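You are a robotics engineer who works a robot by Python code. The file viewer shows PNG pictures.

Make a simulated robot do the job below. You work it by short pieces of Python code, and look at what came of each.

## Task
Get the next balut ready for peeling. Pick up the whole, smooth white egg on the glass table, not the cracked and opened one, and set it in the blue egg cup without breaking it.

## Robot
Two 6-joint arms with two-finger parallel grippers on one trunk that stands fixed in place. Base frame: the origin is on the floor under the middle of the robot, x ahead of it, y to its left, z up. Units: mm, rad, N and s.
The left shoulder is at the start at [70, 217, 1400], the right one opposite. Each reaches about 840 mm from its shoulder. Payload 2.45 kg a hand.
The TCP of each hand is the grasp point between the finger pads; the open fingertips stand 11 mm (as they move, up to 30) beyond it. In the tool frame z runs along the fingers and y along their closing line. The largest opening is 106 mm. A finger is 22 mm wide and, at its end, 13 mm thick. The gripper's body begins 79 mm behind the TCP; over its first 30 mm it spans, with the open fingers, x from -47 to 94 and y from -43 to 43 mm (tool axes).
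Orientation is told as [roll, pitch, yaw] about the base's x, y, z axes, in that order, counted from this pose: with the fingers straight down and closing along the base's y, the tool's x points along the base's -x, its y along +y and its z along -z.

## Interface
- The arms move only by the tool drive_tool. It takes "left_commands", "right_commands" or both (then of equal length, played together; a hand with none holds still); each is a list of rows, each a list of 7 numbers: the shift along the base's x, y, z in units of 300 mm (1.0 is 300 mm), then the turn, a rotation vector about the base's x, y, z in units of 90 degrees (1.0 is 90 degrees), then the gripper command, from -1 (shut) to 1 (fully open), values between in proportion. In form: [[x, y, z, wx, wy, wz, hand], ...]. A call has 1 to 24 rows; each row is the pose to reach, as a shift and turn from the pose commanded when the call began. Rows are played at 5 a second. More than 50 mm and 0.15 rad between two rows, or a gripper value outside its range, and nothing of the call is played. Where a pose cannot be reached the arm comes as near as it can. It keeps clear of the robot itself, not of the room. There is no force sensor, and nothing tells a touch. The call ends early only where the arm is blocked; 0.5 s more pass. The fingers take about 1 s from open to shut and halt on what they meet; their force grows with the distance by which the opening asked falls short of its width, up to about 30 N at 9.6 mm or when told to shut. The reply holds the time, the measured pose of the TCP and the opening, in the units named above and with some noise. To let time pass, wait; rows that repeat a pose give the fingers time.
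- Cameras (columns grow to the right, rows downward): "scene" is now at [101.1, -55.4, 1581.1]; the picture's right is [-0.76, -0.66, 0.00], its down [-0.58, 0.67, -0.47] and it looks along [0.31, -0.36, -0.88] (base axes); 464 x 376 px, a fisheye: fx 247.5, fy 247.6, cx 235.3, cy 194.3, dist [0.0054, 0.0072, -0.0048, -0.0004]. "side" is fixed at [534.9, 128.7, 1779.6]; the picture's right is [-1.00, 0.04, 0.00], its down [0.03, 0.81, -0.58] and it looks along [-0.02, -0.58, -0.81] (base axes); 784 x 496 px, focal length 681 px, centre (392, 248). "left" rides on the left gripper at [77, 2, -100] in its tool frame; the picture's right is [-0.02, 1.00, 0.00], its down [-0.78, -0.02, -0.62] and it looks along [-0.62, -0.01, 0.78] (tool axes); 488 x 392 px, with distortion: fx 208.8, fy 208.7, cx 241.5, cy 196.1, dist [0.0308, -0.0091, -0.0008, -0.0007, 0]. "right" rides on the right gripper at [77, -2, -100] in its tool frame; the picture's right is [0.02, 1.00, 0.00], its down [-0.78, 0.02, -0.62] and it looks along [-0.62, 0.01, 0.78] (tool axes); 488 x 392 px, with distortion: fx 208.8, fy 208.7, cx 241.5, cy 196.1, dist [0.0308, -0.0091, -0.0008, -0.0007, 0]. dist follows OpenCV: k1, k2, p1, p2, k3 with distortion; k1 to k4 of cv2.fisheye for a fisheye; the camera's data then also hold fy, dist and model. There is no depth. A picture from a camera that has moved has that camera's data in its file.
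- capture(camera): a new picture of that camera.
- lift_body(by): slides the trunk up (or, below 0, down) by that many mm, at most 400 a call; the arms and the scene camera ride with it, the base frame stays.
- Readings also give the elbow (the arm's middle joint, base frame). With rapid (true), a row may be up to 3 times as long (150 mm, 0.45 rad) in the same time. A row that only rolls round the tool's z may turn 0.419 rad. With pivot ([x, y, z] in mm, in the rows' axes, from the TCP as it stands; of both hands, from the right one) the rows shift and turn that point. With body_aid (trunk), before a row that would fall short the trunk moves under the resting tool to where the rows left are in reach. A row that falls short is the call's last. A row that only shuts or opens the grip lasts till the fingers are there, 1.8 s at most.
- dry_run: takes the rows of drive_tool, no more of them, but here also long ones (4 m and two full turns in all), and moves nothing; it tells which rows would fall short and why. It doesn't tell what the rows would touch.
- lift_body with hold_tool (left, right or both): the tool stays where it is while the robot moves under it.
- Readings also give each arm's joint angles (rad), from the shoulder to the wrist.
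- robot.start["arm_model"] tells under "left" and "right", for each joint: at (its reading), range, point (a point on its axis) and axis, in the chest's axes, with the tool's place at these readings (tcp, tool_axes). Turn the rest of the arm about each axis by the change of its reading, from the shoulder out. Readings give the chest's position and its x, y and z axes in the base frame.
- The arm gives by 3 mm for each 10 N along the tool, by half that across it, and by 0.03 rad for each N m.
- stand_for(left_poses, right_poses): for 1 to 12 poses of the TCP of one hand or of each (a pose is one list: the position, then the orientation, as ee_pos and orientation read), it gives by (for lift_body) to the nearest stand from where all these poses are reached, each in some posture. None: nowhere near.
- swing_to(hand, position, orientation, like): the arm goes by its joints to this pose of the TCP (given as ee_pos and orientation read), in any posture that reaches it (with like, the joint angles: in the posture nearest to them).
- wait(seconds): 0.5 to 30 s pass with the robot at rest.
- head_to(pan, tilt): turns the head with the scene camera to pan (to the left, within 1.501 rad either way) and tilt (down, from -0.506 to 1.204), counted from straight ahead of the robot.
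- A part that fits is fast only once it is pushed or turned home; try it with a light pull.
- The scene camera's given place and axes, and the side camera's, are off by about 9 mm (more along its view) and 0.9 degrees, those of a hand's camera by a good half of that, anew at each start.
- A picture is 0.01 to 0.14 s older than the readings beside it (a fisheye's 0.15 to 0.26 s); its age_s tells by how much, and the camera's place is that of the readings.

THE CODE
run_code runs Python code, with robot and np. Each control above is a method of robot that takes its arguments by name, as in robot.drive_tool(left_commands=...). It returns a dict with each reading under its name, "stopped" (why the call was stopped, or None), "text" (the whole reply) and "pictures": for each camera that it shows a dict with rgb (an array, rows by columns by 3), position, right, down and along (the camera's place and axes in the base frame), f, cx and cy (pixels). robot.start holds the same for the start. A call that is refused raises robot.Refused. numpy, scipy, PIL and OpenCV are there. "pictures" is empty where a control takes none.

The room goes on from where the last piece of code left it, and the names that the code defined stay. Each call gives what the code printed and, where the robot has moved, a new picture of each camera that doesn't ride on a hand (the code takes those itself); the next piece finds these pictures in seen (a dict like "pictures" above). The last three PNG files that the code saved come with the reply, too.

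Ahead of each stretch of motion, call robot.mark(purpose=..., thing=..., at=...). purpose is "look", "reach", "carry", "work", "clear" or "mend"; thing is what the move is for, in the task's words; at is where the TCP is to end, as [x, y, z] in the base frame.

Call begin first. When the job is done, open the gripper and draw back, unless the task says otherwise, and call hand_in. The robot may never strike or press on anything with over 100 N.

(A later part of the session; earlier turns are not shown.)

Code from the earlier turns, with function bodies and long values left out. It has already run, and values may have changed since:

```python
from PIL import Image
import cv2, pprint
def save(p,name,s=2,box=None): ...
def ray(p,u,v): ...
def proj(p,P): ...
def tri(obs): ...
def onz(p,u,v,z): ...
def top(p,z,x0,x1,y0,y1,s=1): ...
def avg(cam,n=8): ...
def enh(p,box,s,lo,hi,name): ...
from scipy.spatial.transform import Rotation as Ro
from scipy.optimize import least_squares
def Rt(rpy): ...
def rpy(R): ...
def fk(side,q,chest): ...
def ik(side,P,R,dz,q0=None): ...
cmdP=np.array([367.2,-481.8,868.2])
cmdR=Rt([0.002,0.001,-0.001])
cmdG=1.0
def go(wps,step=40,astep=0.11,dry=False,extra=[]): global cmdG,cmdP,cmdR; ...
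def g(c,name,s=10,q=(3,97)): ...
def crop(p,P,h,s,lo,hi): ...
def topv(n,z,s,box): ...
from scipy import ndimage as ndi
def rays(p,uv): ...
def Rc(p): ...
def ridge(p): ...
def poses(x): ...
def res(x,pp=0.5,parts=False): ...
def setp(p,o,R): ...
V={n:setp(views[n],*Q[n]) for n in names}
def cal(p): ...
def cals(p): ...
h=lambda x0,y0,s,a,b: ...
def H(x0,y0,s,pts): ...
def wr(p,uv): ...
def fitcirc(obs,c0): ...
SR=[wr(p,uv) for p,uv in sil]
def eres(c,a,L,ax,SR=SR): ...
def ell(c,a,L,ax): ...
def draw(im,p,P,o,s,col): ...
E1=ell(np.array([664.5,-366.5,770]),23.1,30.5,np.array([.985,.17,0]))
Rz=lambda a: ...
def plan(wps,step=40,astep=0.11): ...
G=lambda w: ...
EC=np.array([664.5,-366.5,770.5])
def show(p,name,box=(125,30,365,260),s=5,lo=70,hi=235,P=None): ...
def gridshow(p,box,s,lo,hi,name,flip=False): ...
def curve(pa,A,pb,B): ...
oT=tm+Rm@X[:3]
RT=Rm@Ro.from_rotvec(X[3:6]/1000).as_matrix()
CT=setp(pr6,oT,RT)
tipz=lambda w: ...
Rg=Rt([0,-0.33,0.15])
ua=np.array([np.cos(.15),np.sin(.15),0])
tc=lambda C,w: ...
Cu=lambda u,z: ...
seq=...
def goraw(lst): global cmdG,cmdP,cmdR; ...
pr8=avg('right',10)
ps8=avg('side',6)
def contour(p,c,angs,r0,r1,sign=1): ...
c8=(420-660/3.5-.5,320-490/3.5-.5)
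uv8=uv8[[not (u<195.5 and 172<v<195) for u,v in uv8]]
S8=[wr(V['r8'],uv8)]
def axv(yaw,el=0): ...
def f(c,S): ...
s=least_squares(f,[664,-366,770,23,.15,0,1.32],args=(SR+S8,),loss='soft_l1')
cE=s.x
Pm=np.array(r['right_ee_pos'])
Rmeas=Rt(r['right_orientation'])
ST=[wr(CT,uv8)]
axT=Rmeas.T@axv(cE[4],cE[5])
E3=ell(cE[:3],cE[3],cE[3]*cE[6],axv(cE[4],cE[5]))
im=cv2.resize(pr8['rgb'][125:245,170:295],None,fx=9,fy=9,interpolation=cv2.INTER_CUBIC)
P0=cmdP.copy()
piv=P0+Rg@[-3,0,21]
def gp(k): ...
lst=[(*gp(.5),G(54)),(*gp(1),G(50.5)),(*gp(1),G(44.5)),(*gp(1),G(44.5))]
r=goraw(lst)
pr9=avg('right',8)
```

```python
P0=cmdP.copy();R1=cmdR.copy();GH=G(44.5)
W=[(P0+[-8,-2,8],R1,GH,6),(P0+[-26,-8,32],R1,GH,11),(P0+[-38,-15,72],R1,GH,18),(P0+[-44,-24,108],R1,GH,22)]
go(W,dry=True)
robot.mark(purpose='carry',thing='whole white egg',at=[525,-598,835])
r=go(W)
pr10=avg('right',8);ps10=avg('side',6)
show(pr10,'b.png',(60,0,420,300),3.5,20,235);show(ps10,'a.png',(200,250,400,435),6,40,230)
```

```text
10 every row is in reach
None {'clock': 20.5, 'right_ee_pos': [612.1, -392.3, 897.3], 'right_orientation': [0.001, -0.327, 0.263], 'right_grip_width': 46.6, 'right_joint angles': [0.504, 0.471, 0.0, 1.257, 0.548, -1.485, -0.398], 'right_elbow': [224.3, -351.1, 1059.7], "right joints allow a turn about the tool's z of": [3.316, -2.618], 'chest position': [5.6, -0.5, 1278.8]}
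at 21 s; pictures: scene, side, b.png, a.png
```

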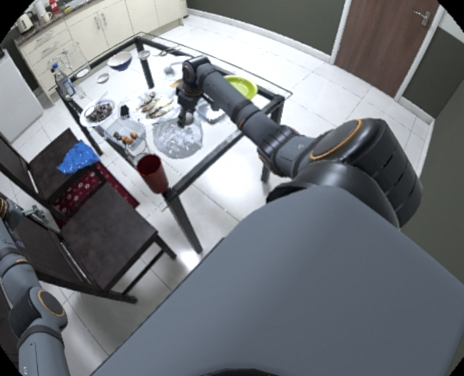

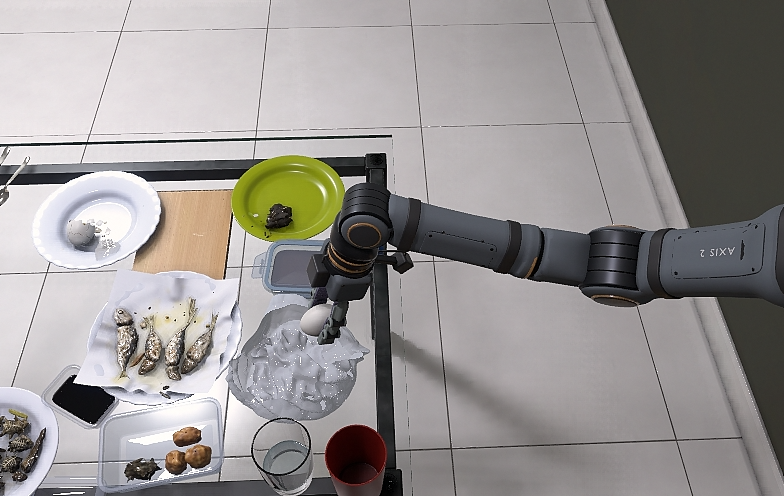

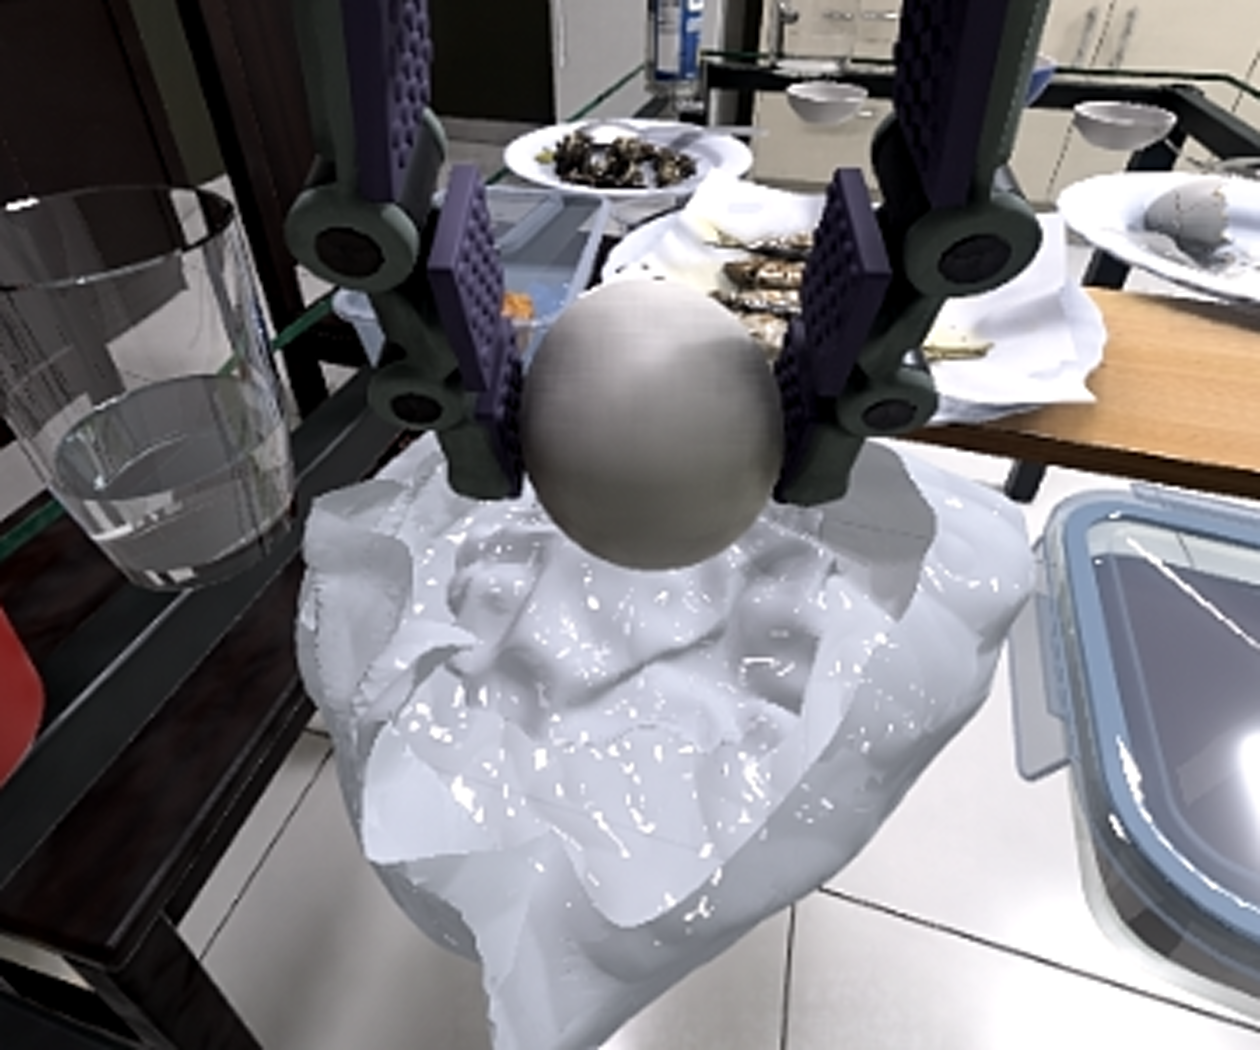

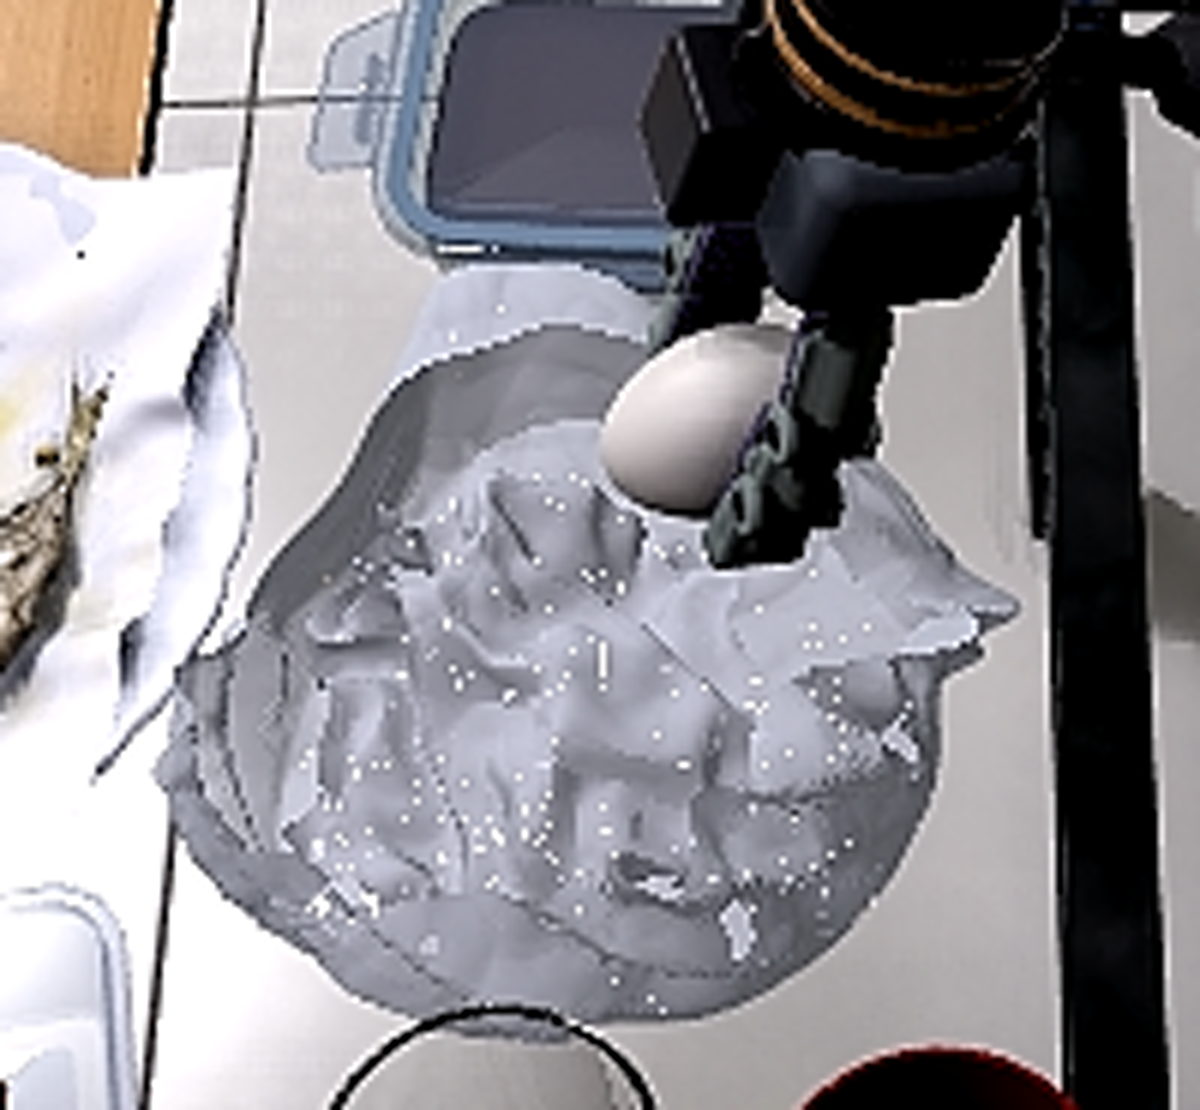

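```python
c10=(420-652/3.5-.5,300-425/3.5-.5)
uv10=contour(pr10,c10,np.r_[np.arange(-140,-35,8),np.arange(60,125,10)],33,48)
uv9=contour(pr9,(330-578/6-.5,260-490/6-.5),np.r_[np.arange(-150,-28,8),[35,45,55,125,135,145]],33,48)
uvs=H(200,250,6,[(780,330),(735,324),(690,337),(650,362),(618,397),(601,440),(607,477),(635,502),(675,513),(708,512)])
Pm=np.array(r['right_ee_pos']);Rmeas=Rt(r['right_orientation'])
o,d=wr(V['s'],uvs);ST=[wr(CT,uv10),wr(CT,uv9),(Rmeas.T@(o-Pm),d@Rmeas)]
def axt(a,b): v=np.array([-np.cos(a),b,np.sin(a)]);return v/np.linalg.norm(v)
def f(c):
    S=ST[:2]+[(ST[2][0]+c[7:10],ST[2][1])]
    return np.r_[eres(c[:3],c[3],c[4],axt(c[5],c[6]),S)/.3,(c[3]-23.6)/.3,(c[4]-31.5)/2,(c[5]-.37)/.12,c[7:10]/1.5]
s=least_squares(f,[-3,0,21,23.6,31,.37,0,0,0,0],loss='soft_l1');cT=s.x;print(cT,np.std(s.fun)*.3)
eT=cT[:3];aT=axt(cT[5],cT[6]);ET=ell(eT,cT[3],cT[4],aT)
im=cv2.resize(pr10['rgb'][120:235,175:295],None,fx=8,fy=8,interpolation=cv2.INTER_CUBIC);draw(im,CT,ET,(175,120),8,(255,0,0));Image.fromarray(im[::-1,::-1]).save('a.png')
show(ps10,'b.png',(280,285,360,355),12,20,255,P=Pm+ET@Rmeas.T)
CUP=np.array([538.2,-610.4,810.8])
qn=np.array(r['right_joint angles'])
for tilt in (1.05,1.15):
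  for yaw in (-1.0,-0.85,-0.7,-0.55):
    R_=Rt([0,-tilt,yaw])@Rz(np.pi);out=[]
    for z in (865,825):
        q,e,pts=ik('right',np.r_[CUP[:2],z]-R_@eT,R_,-118,[0,.65,0,1.3,-.3,-.6,-1.9]);out+=[q,round(e,1)]
    print(tilt,yaw,*out,R_@aT)
```

```text
[ 3.25  0.05 10.93 21.9  31.71  0.48  0.06  2.68 -0.71 -2.39] 0.6865347065811022
1.05 -1.0 [ 0.07  0.6   0.    1.35 -0.39 -0.91 -1.85] 0.0 [ 0.11  0.53  0.    1.19 -0.51 -0.81 -1.78] 0.0 [-0.07  0.   -1.  ]
1.05 -0.85 [-0.02  0.68  0.    1.39 -0.29 -0.78 -1.9 ] 0.0 [ 0.03  0.6   0.    1.24 -0.41 -0.67 -1.86] 0.0 [-0.07 -0.01 -1.  ]
1.05 -0.7 [-0.1   0.77  0.    1.41 -0.17 -0.62 -1.96] 0.0 [-0.04  0.67  0.    1.26 -0.29 -0.52 -1.94] 0.0 [-0.07 -0.02 -1.  ]
1.05 -0.55 [-0.16  0.85  0.    1.39 -0.04 -0.45 -2.06] 0.0 [-0.09  0.74  0.    1.24 -0.13 -0.35 -2.09] 0.0 [-0.07 -0.03 -1.  ]
1.15 -1.0 [ 0.06  0.56  0.    1.32 -0.58 -0.86 -1.73] 0.0 [ 0.11  0.49  0.    1.15 -0.72 -0.77 -1.63] 0.0 [-0.02 -0.08 -1.  ]
1.15 -0.85 [-0.04  0.64  0.    1.36 -0.5  -0.72 -1.76] 0.0 [ 0.02  0.56  0.    1.2  -0.65 -0.62 -1.67] 0.0 [-0.01 -0.08 -1.  ]
1.15 -0.7 [-0.11  0.73  0.    1.38 -0.42 -0.56 -1.77] 0.0 [-0.05  0.63  0.    1.22 -0.6  -0.46 -1.69] 0.0 [ 0.   -0.08 -1.  ]
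1.15 -0.55 [-0.17  0.81  0.    1.36 -0.37 -0.38 -1.79] 0.0 [-0.09  0.7   0.    1.2  -0.56 -0.28 -1.71] 0.0 [ 0.02 -0.08 -1.  ]
at 21 s; pictures: a.png, b.png
```

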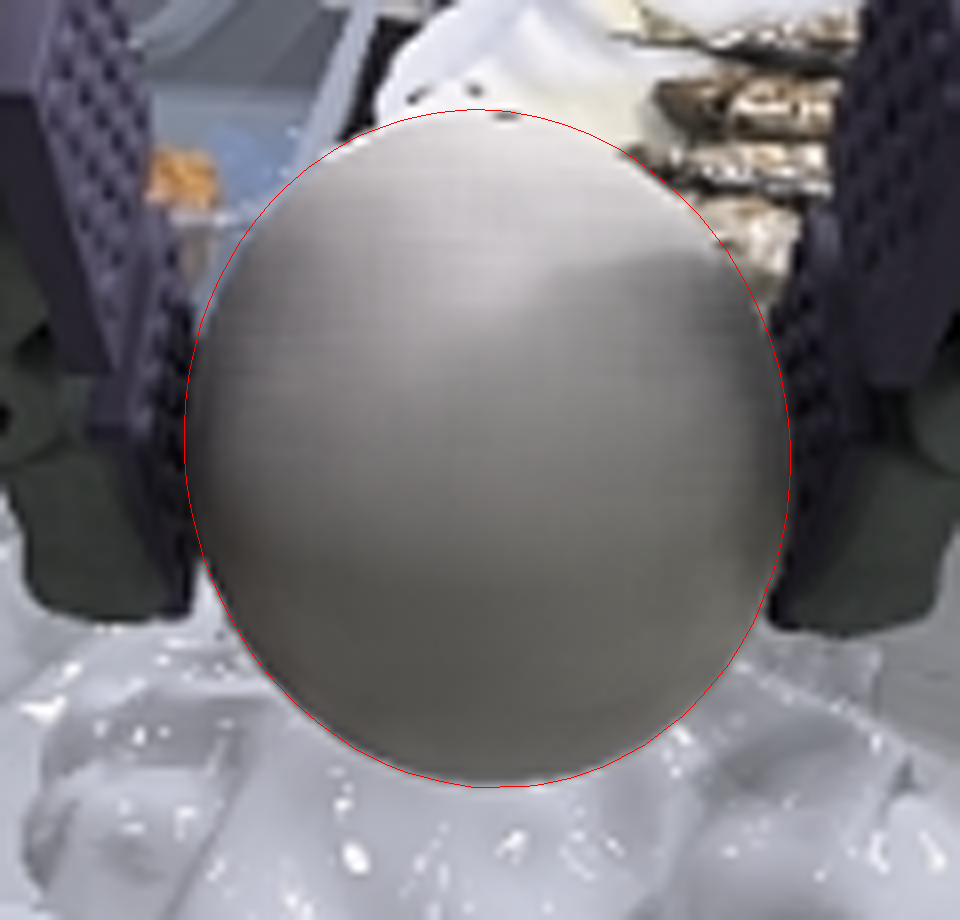

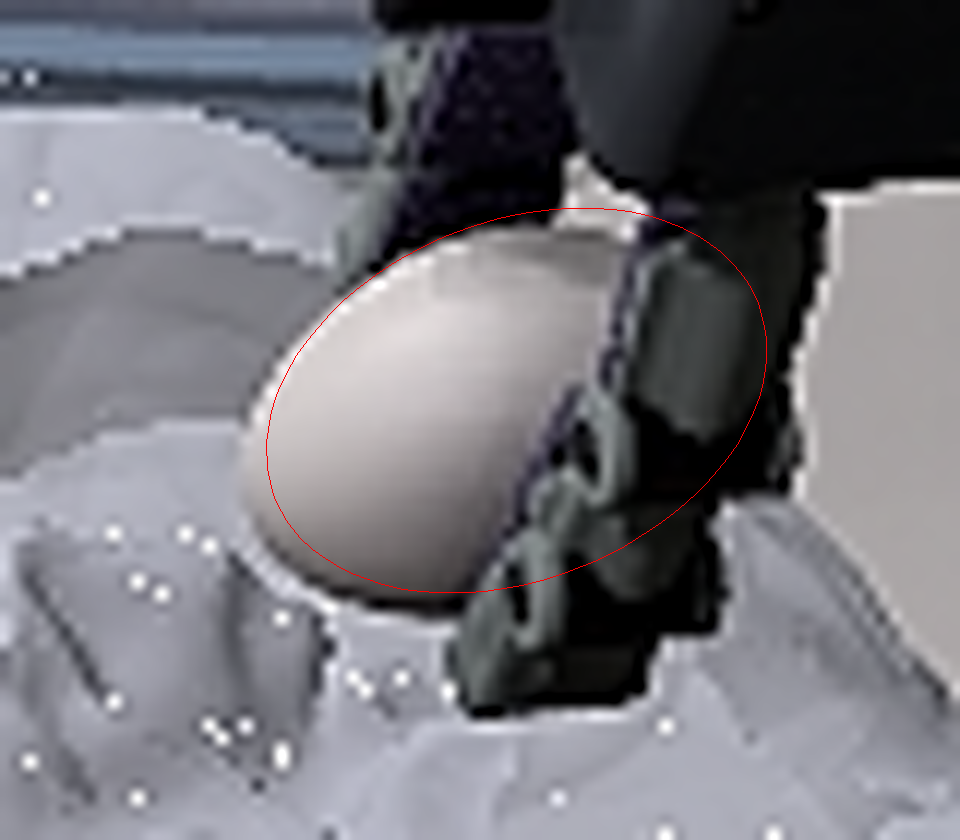

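```python
eT=np.array([-1,0,18.5])
Rp=Rt([0,-1.13,-0.7])@Rz(np.pi)
Ph=np.r_[CUP[:2],866]-Rp@eT
qe,e,_=ik('right',Ph,Rp,-118,[0,.65,0,1.3,-.3,-.6,-1.9])
rel=Ro.from_matrix(Rp@cmdR.T);print(rel.as_rotvec(),rel.magnitude())
E0=cmdP+cmdR@eT;Eh=np.r_[CUP[:2],866]
n=20;lst=[];q=qn.copy()
w=np.ones(n);w[0]=.5;w[1]=.85;w[-2]=.8;w[-1]=.45;ss=np.cumsum(w)/w.sum()
for s_ in ss:
    R_=Ro.from_rotvec(rel.as_rotvec()*s_).as_matrix()@cmdR
    k=1-(1-s_)**1.25
    Ee=E0+(Eh-E0)*k+np.array([0,0,22*np.sin(np.pi*s_**1.3)])
    P=Ee-R_@eT;lst.append((P,R_,GH));q,e,pts=ik('right',P,R_,-118,q)
    box=np.array([[x,y,z] for x in(-47,94) for y in(-43,43) for z in(-79,-120)]+[[0,y,-20] for y in(-65,65)])
    print(Ee.round(),q,round(e,1),'low',(P+box@R_.T)[:,2].min().round(),'wrist',pts[5].round())
rows=[[*map(float,(P-cmdP)/300),*map(float,Ro.from_matrix(R@cmdR.T).as_rotvec()/(np.pi/2)),float(g_)] for P,R,g_ in lst]
print(robot.dry_run(right_commands=rows)['text'])
```

```text
[-1.69  0.38  1.72] 2.439019664678444
[ 619. -399.  878.] [ 0.53  0.46  0.    1.21  0.5  -1.48 -0.47] 0.0 low 911.0 wrist [ 547. -412. 1102.]
[ 614. -411.  879.] [ 0.53  0.46  0.    1.21  0.45 -1.5  -0.56] 0.0 low 908.0 wrist [ 547. -413. 1104.]
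[ 609. -426.  880.] [ 0.52  0.47  0.    1.23  0.39 -1.51 -0.66] 0.0 low 906.0 wrist [ 546. -412. 1107.]
[ 603. -440.  882.] [ 0.51  0.47  0.    1.25  0.33 -1.52 -0.77] 0.0 low 903.0 wrist [ 543. -412. 1108.]
[ 598. -454.  884.] [ 0.49  0.48  0.    1.27  0.28 -1.52 -0.87] 0.0 low 901.0 wrist [ 539. -411. 1108.]
[ 593. -467.  886.] [ 0.47  0.48  0.    1.3   0.22 -1.51 -0.97] 0.0 low 900.0 wrist [ 534. -409. 1107.]
[ 588. -481.  888.] [ 0.44  0.49  0.    1.33  0.17 -1.5  -1.07] 0.0 low 898.0 wrist [ 527. -408. 1104.]
[ 583. -494.  890.] [ 0.41  0.51  0.    1.36  0.13 -1.47 -1.17] 0.0 low 897.0 wrist [ 519. -408. 1100.]
[ 578. -507.  891.] [ 0.36  0.52  0.    1.4   0.09 -1.44 -1.26] 0.0 low 896.0 wrist [ 510. -408. 1094.]
[ 573. -519.  892.] [ 0.32  0.54  0.    1.43  0.05 -1.4  -1.34] 0.0 low 895.0 wrist [ 499. -409. 1087.]
[ 568. -531.  892.] [ 0.27  0.56  0.    1.46  0.02 -1.34 -1.42] 0.0 low 895.0 wrist [ 488. -411. 1078.]
[ 564. -543.  891.] [ 0.22  0.59  0.    1.48 -0.01 -1.28 -1.5 ] 0.0 low 894.0 wrist [ 476. -414. 1068.]
[ 560. -554.  890.] [ 0.16  0.61  0.    1.5  -0.04 -1.21 -1.56] 0.0 low 893.0 wrist [ 462. -419. 1056.]
[ 555. -565.  888.] [ 0.1   0.64  0.    1.52 -0.07 -1.13 -1.62] 0.0 low 891.0 wrist [ 449. -424. 1043.]
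[ 551. -576.  885.] [ 0.05  0.67  0.    1.52 -0.1  -1.04 -1.68] 0.0 low 890.0 wrist [ 435. -431. 1030.]
[ 548. -586.  881.] [-0.01  0.7   0.    1.52 -0.14 -0.94 -1.72] 0.0 low 888.0 wrist [ 420. -440. 1015.]
[ 544. -595.  877.] [-0.06  0.73  0.    1.5  -0.19 -0.84 -1.76] 0.0 low 882.0 wrist [ 406. -449. 1001.]
[ 541. -603.  872.] [-0.1   0.75  0.    1.48 -0.25 -0.74 -1.78] 0.0 low 874.0 wrist [ 392. -460.  986.]
[ 539. -608.  868.] [-0.13  0.76  0.    1.45 -0.31 -0.65 -1.8 ] 0.0 low 869.0 wrist [ 381. -469.  974.]
[ 538. -610.  866.] [-0.14  0.76  0.    1.44 -0.35 -0.6  -1.8 ] 0.0 low 866.0 wrist [ 376. -473.  967.]
every row is in reach
at 21 s; pictures: scene, side
```

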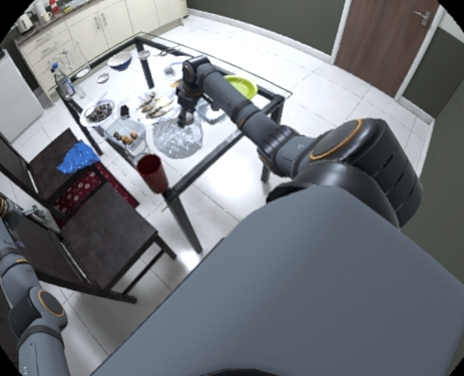

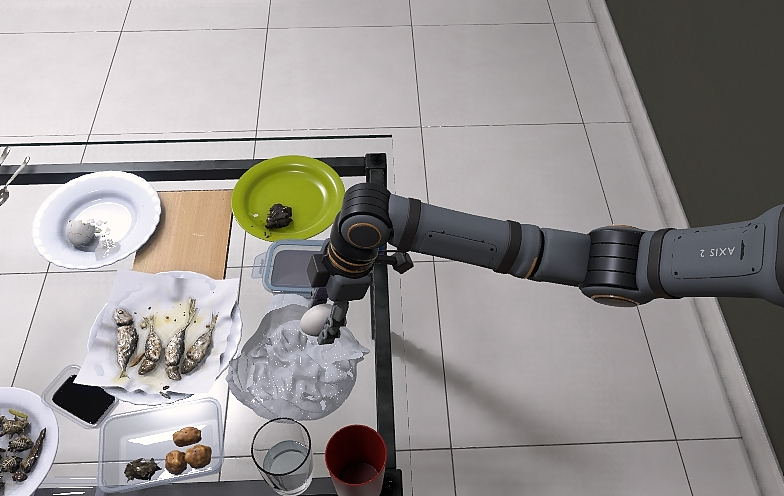

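```python
robot.mark(purpose='carry',thing='whole white egg',at=(np.r_[CUP[:2],824]-Rp@eT).tolist())
r=goraw(lst)
pr11=avg('right',10);ps11=avg('side',10);pc11=avg('scene',6)
gridshow(pr11,(160,110,310,290),6,0,255,'a.png');gridshow(ps11,(335,170,425,275),10,0,255,'b.png')
u,v=proj(pc11,np.r_[CUP[:2],830])[0].astype(int);gridshow(pc11,(u-35,v-35,u+35,v+35),12,0,255,'c.png');print(u,v)
```

```text
None {'clock': 25.4, 'right_ee_pos': [522.3, -598.9, 875.6], 'right_orientation': [-0.001, 1.126, 2.444], 'right_grip_width': 46.6, 'right_joint angles': [-0.176, 0.794, 0.0, 1.477, -0.339, -0.621, -1.775], 'right_elbow': [61.4, -428.9, 1068.8], "right joints allow a turn about the tool's z of": [4.712, -1.222], 'chest position': [3.3, -3.2, 1277.9]} [ 525.73 -599.9   874.8 ]
244 107
at 25 s; pictures: scene, side, a.png, b.png, c.png
```

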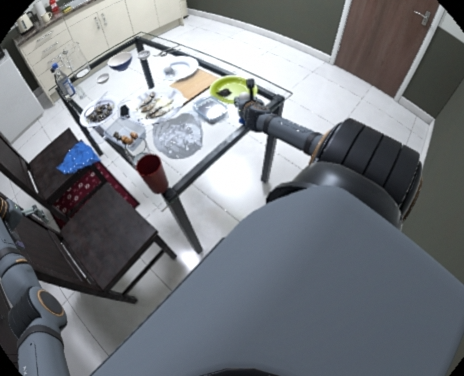

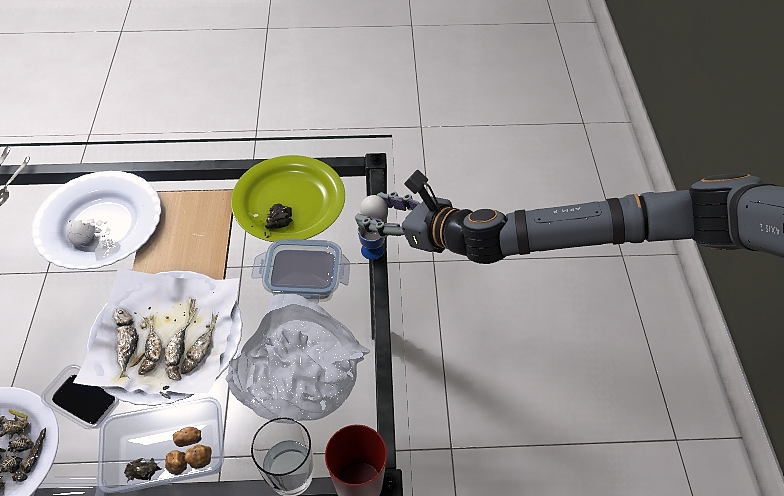

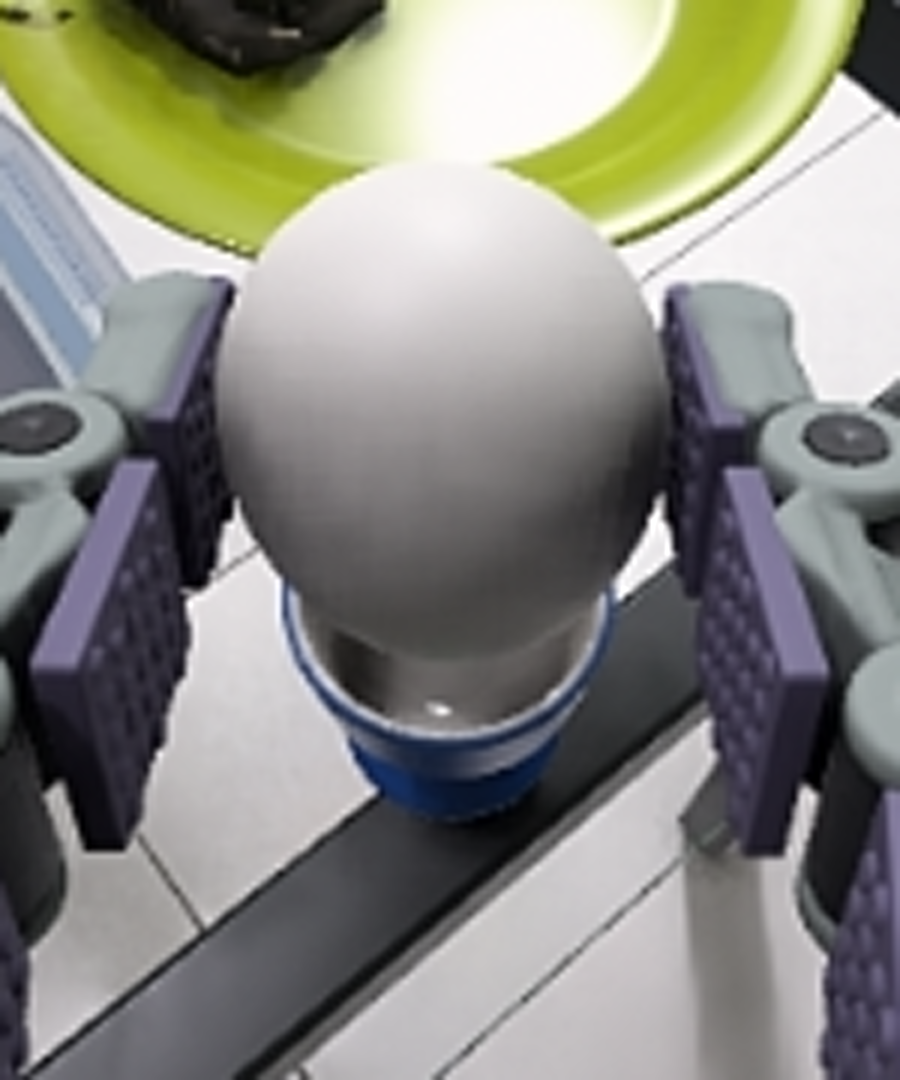

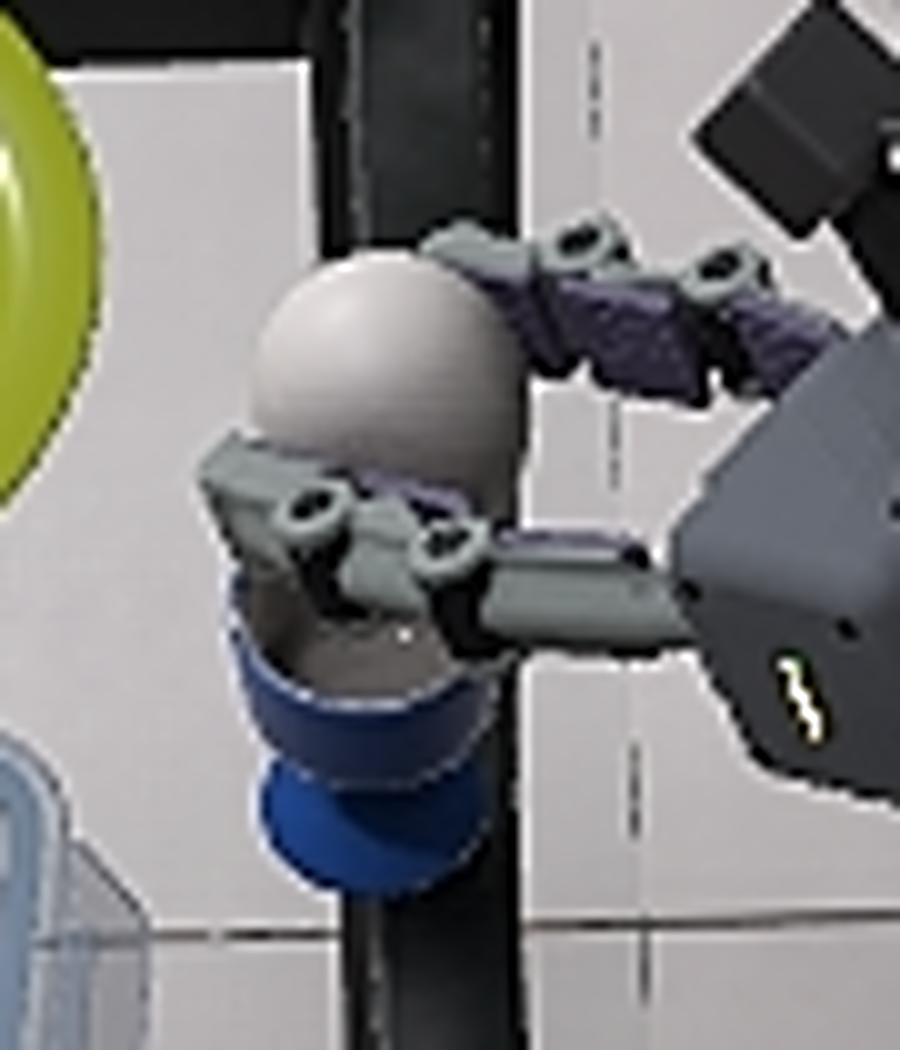

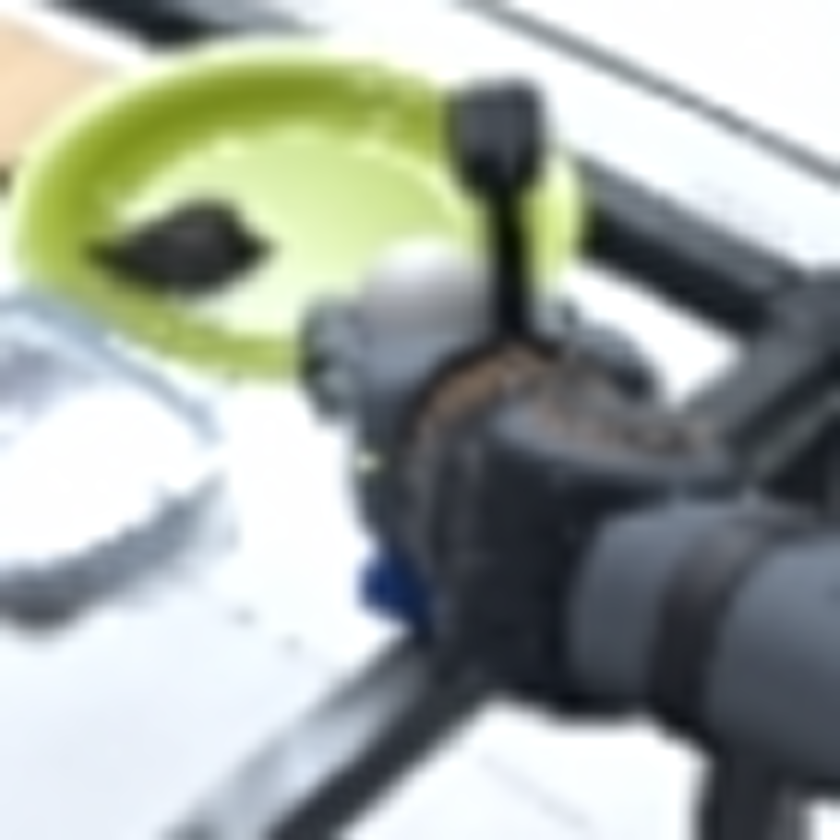

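```python
Pm=np.array(r['right_ee_pos']);Rmeas=Rt(r['right_orientation'])
V['r11']=setp(pr11,Pm+Rmeas@oT,Rmeas@RT);print(V['r11']['position'],cal(pr11)['position'])
gridshow(pr11,(200,195,270,255),16,0,255,'a.png')
c11=h(160,110,6,444,405)
uvE=np.r_[contour(pr11,c11,[-140,-130,-120,-110,-100,-75,-65,-55],34,46,-1),contour(pr11,c11,[30,36,42,138,144,150],34,46,1),contour(pr11,c11,[-178,-170,-162,-10,-2,6],34,42,-1),H(160,110,6,[(450,660),(400,652),(500,652),(350,632),(550,632)])]
uvS=H(335,170,10,[(252,420),(251,370),(270,310),(315,267),(370,249),(420,256),(465,280),(503,320),(526,380),(528,440),(518,500)])
SE=[wr(V['r11'],uvE),wr(V['s'],uvS)]
def eggres(c,SS):
    # egg: two half-ellipsoids about the widest section
    ax=np.array([c[6],c[7],1.]);ax/=np.linalg.norm(ax);out=[]
    for o,d in SS:
        cand=[]
        for L in (c[4],c[5]):
            M=np.eye(3)+(c[3]/L-1)*np.outer(ax,ax);oo=M@(o-c[:3]);dd=d@M;dd/=np.linalg.norm(dd,axis=1)[:,None]
            pt=oo-dd*(dd@oo)[:,None];cand.append((np.linalg.norm(pt,axis=1)-c[3],pt@ax))
        out.append(np.where(cand[0][1]>0,cand[0][0],cand[1][0]))
    return np.concatenate(out)
def f(c): return np.r_[eggres(c,[SE[0],(SE[1][0]+c[8:11],SE[1][1])])/.25,(c[3]-23.5)/.3,(c[4]+c[5]-62)/3,(c[4]-c[5])/8,c[6:8]/.1,c[8:11]/2]
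s=least_squares(f,[536,-609,867,23.5,31,31,0,0,0,0,0],loss='soft_l1');ce=s.x;print(ce,(s.fun[:-8]*.25).round(1));print('tool',Rmeas.T@(ce[:3]-Pm),Rmeas.T@[0,0,1])
for nm,pts in (('outer',[(283,592),(285,630),(305,680),(345,722),(400,745),(450,750),(500,744),(555,716),(595,670),(614,620),(613,590)]),('white',[(294,600),(298,635),(320,678),(360,712),(410,731),(450,735),(495,730),(540,710),(580,670),(601,622)])):
    uv=H(160,110,6,pts);o,d=wr(V['r11'],uv)
    for z in (808,810.8,813):
        P=(o+d*((z-o[2])/d[:,2:]))[:,:2];s=least_squares(lambda c:np.linalg.norm(P-c[:2],axis=1)-c[2],[538,-610,23]);print(nm,z,s.x,s.fun.std().round(2))
o,d=wr(V['r11'],H(160,110,6,[(349,745),(365,780),(400,810),(455,823),(505,812),(540,778),(557,740)]))
P=(o+d*((750.6-o[2])/d[:,2:]))[:,:2];s=least_squares(lambda c:np.linalg.norm(P-c[:2],axis=1)-c[2],[538,-610,23]);print('foot',s.x)
```

```text
[ 481.13 -568.16  982.4 ] [ 480.49 -567.01  984.25]
[ 535.41 -609.32  867.63   23.52   28.8    30.98    0.16   -0.02    2.35   -0.14   -0.03] [-0.  -0.  -0.  -0.1 -0.1  0.  -0.   0.  -0.1  0.1  0.1  0.1  0.   0.1  0.   0.1  0.2 -0.1  0.1  0.2  0.  -0.1 -0.2 -0.1 -0.2 -0.3 -0.1  0.4  0.2  0.2 -0.1
 -0.2 -0.  -0.1  0.   1.6]
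tool [ 0.01 -0.42 18.54] [ 0.9  -0.   -0.43]
outer 808 [ 540.21 -612.52   25.01] 0.17
outer 810.8 [ 539.26 -611.81   24.61] 0.16
outer 813 [ 538.52 -611.25   24.29] 0.16
white 808 [ 540.8  -613.08   23.55] 0.15
white 810.8 [ 539.84 -612.36   23.17] 0.15
white 813 [ 539.09 -611.79   22.87] 0.15
foot [ 538.47 -611.35   20.29]
at 25 s; pictures: a.png
```

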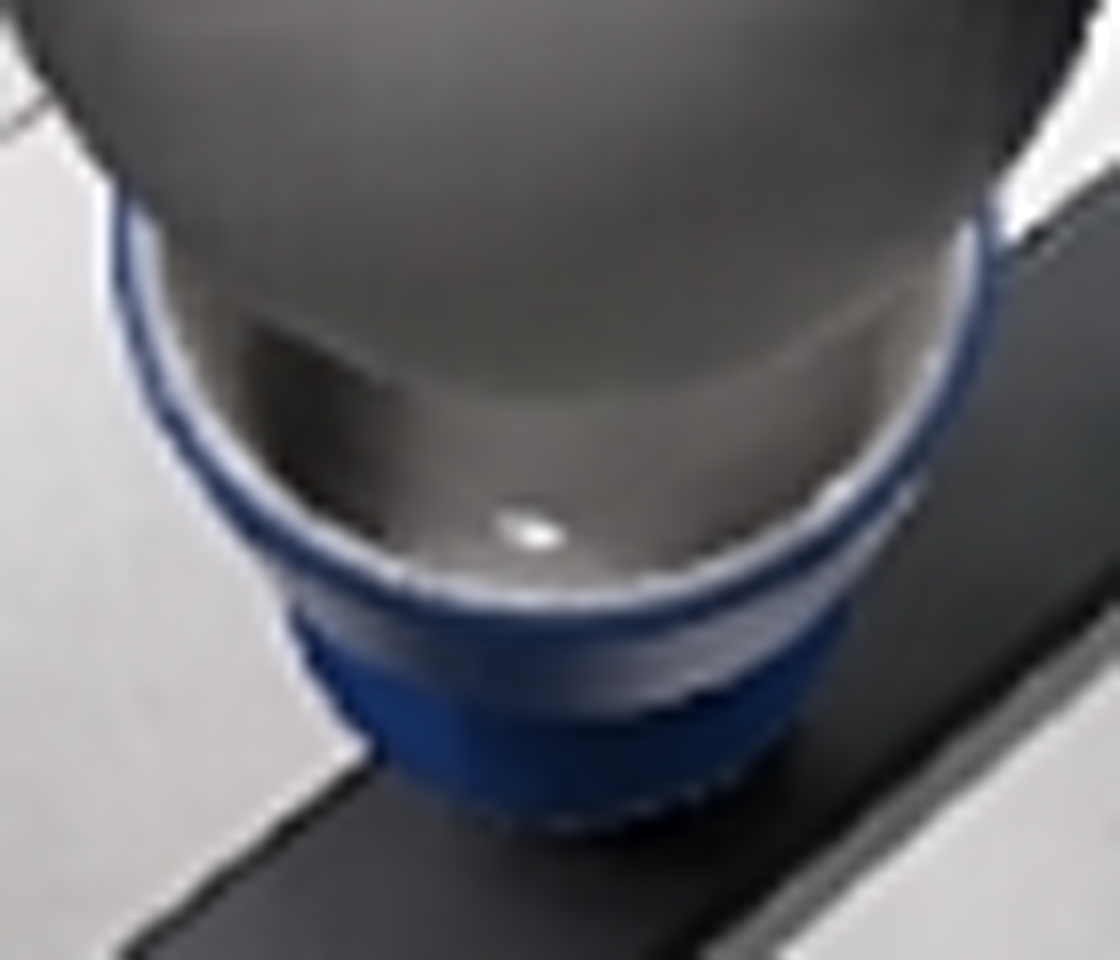

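```python
P0=cmdP.copy();d_=np.array([4.3,-2.5,0])
lst=[(P0+d_*k+[0,0,-z],Rp,GH) for k,z in ((.5,4),(.9,11),(1,19),(1,26),(1,32),(1,36),(1,39),(1,40.5))]
r=goraw(lst)
pr12=avg('right',10);ps12=avg('side',10)
gridshow(pr12,(160,110,310,290),6,0,255,'a.png');gridshow(ps12,(335,180,425,275),11,0,255,'b.png')
Pm=np.array(r['right_ee_pos']);Rmeas=Rt(r['right_orientation']);print('egg',Pm+Rmeas@[0,-.4,18.5],'corners',[Pm+Rmeas@[-11,y,29] for y in(-23.3,23.3)])
```

```text
None {'clock': 27.4, 'right_ee_pos': [527.3, -601.3, 836.2], 'right_orientation': [-0.001, 1.126, 2.442], 'right_grip_width': 46.6, 'right_joint angles': [-0.087, 0.679, 0.0, 1.306, -0.473, -0.511, -1.761], 'right_elbow': [76.0, -402.4, 1047.9], "right joints allow a turn about the tool's z of": [4.712, -1.222], 'chest position': [3.7, -2.9, 1277.9]} [ 530.03 -602.4   834.3 ]
egg [ 540.35 -611.73  828.24] corners [array([ 558.71, -597.25,  813.8 ]), array([ 528.74, -632.93,  813.78])]
at 27 s; pictures: scene, side, a.png, b.png
```

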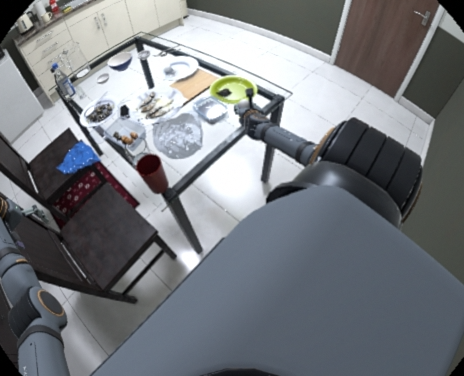

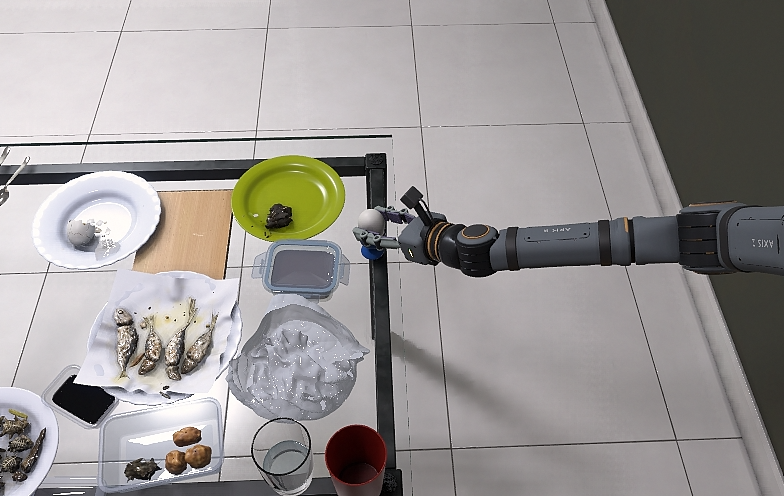

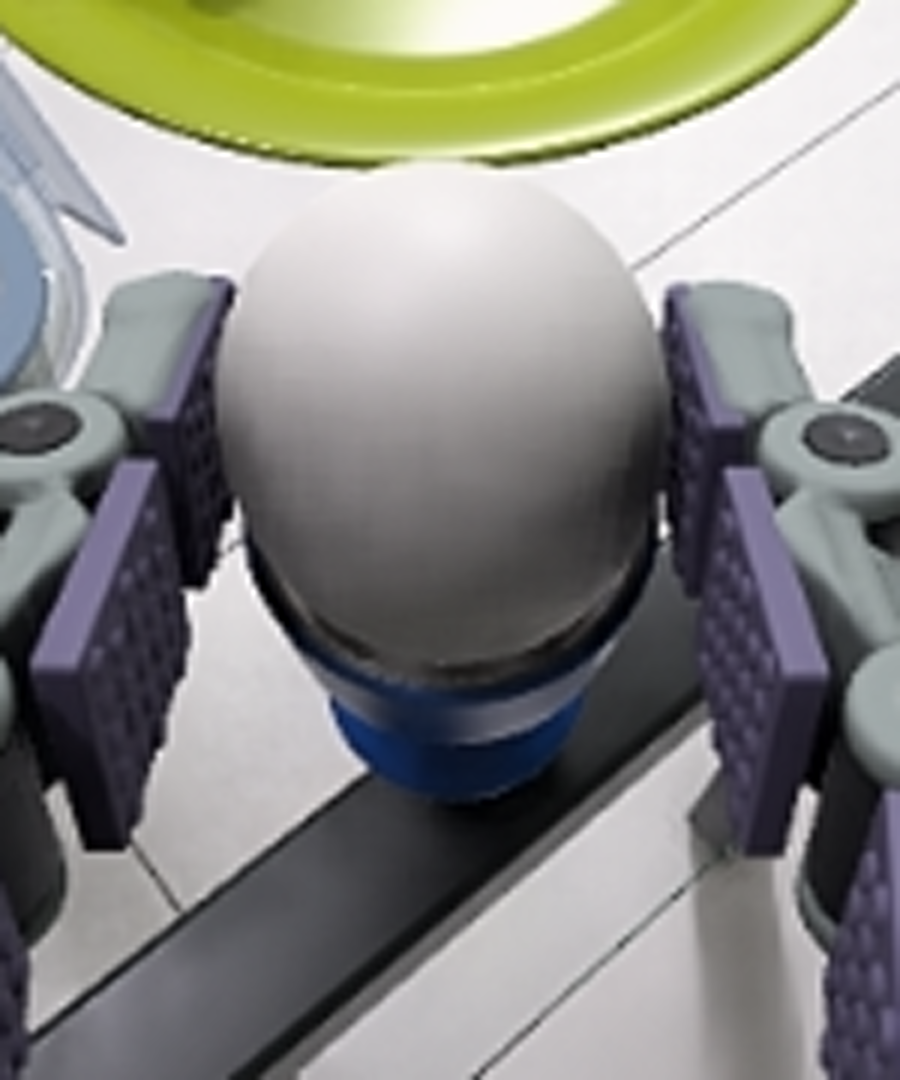

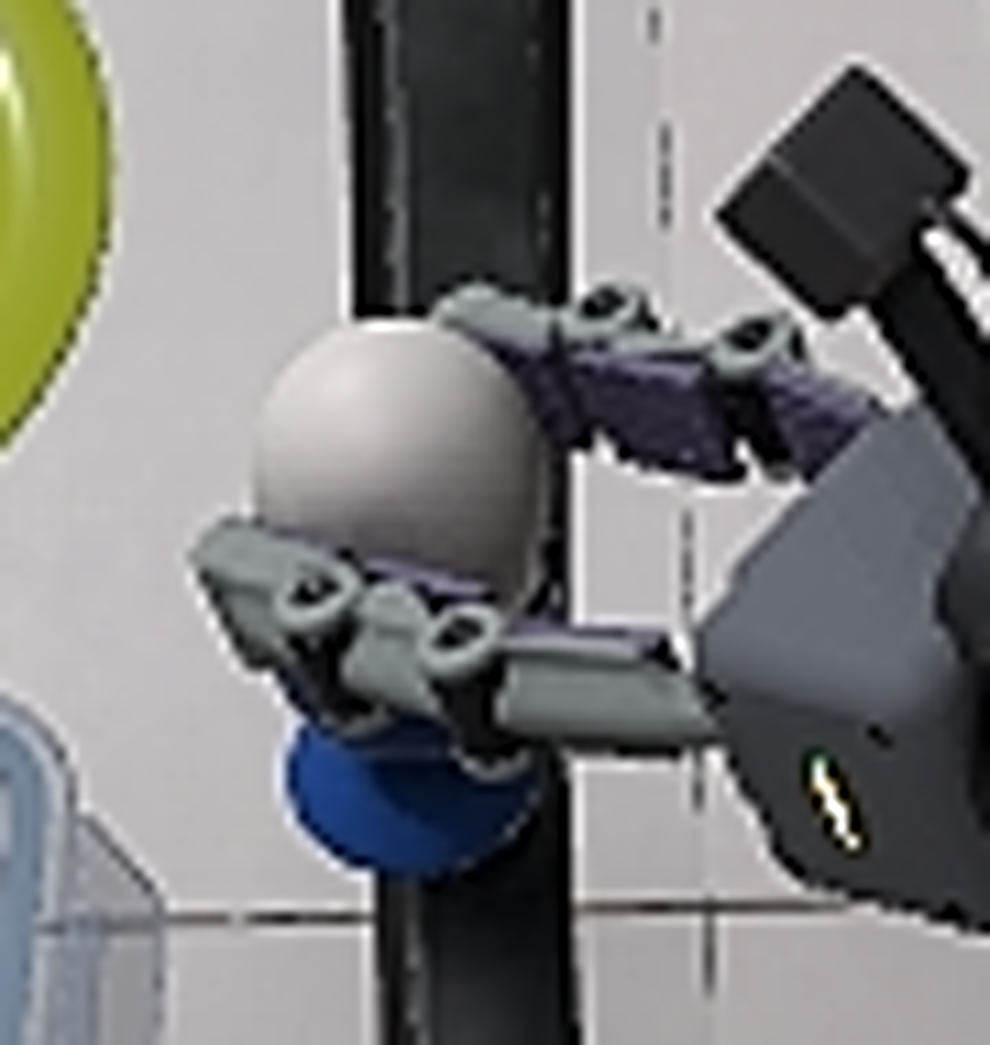

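```python
P1=cmdP+[-0.8,-0.3,-2.8]
robot.mark(purpose='carry',thing='whole white egg',at=P1.tolist())
r=goraw([(cmdP+[-0.5,-0.2,-1.8],Rp,GH),(P1,Rp,GH)])
robot.mark(purpose='clear',thing='whole white egg',at=P1.tolist())
r=goraw([(P1,Rp,G(48)),(P1,Rp,G(52)),(P1,Rp,G(60)),(P1,Rp,G(72))])
pr13=avg('right',6);ps13=avg('side',6)
gridshow(pr13,(150,110,320,290),6,0,255,'a.png');gridshow(ps13,(335,180,425,275),11,0,255,'b.png')
```

```text
None {'clock': 28.3, 'right_ee_pos': [525.1, -601.2, 834.5], 'right_orientation': [-0.002, 1.128, 2.443], 'right_grip_width': 46.6, 'right_joint angles': [-0.087, 0.675, 0.0, 1.3, -0.485, -0.506, -1.752], 'right_elbow': [80.8, -404.0, 1046.2], "right joints allow a turn about the tool's z of": [4.712, -1.222], 'chest position': [4.0, -0.7, 1278.6]} [ 529.23 -602.7   831.5 ]
None {'clock': 29.7, 'right_ee_pos': [526.4, -601.2, 833.7], 'right_orientation': [-0.002, 1.124, 2.443], 'right_grip_width': 72.4, 'right_joint angles': [-0.086, 0.677, 0.0, 1.3, -0.473, -0.506, -1.763], 'right_elbow': [81.1, -402.9, 1045.9], "right joints allow a turn about the tool's z of": [4.712, -1.222], 'chest position': [4.1, -1.0, 1278.5]} [ 529.23 -602.7   831.5 ]
at 30 s; pictures: scene, side, a.png, b.png
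```

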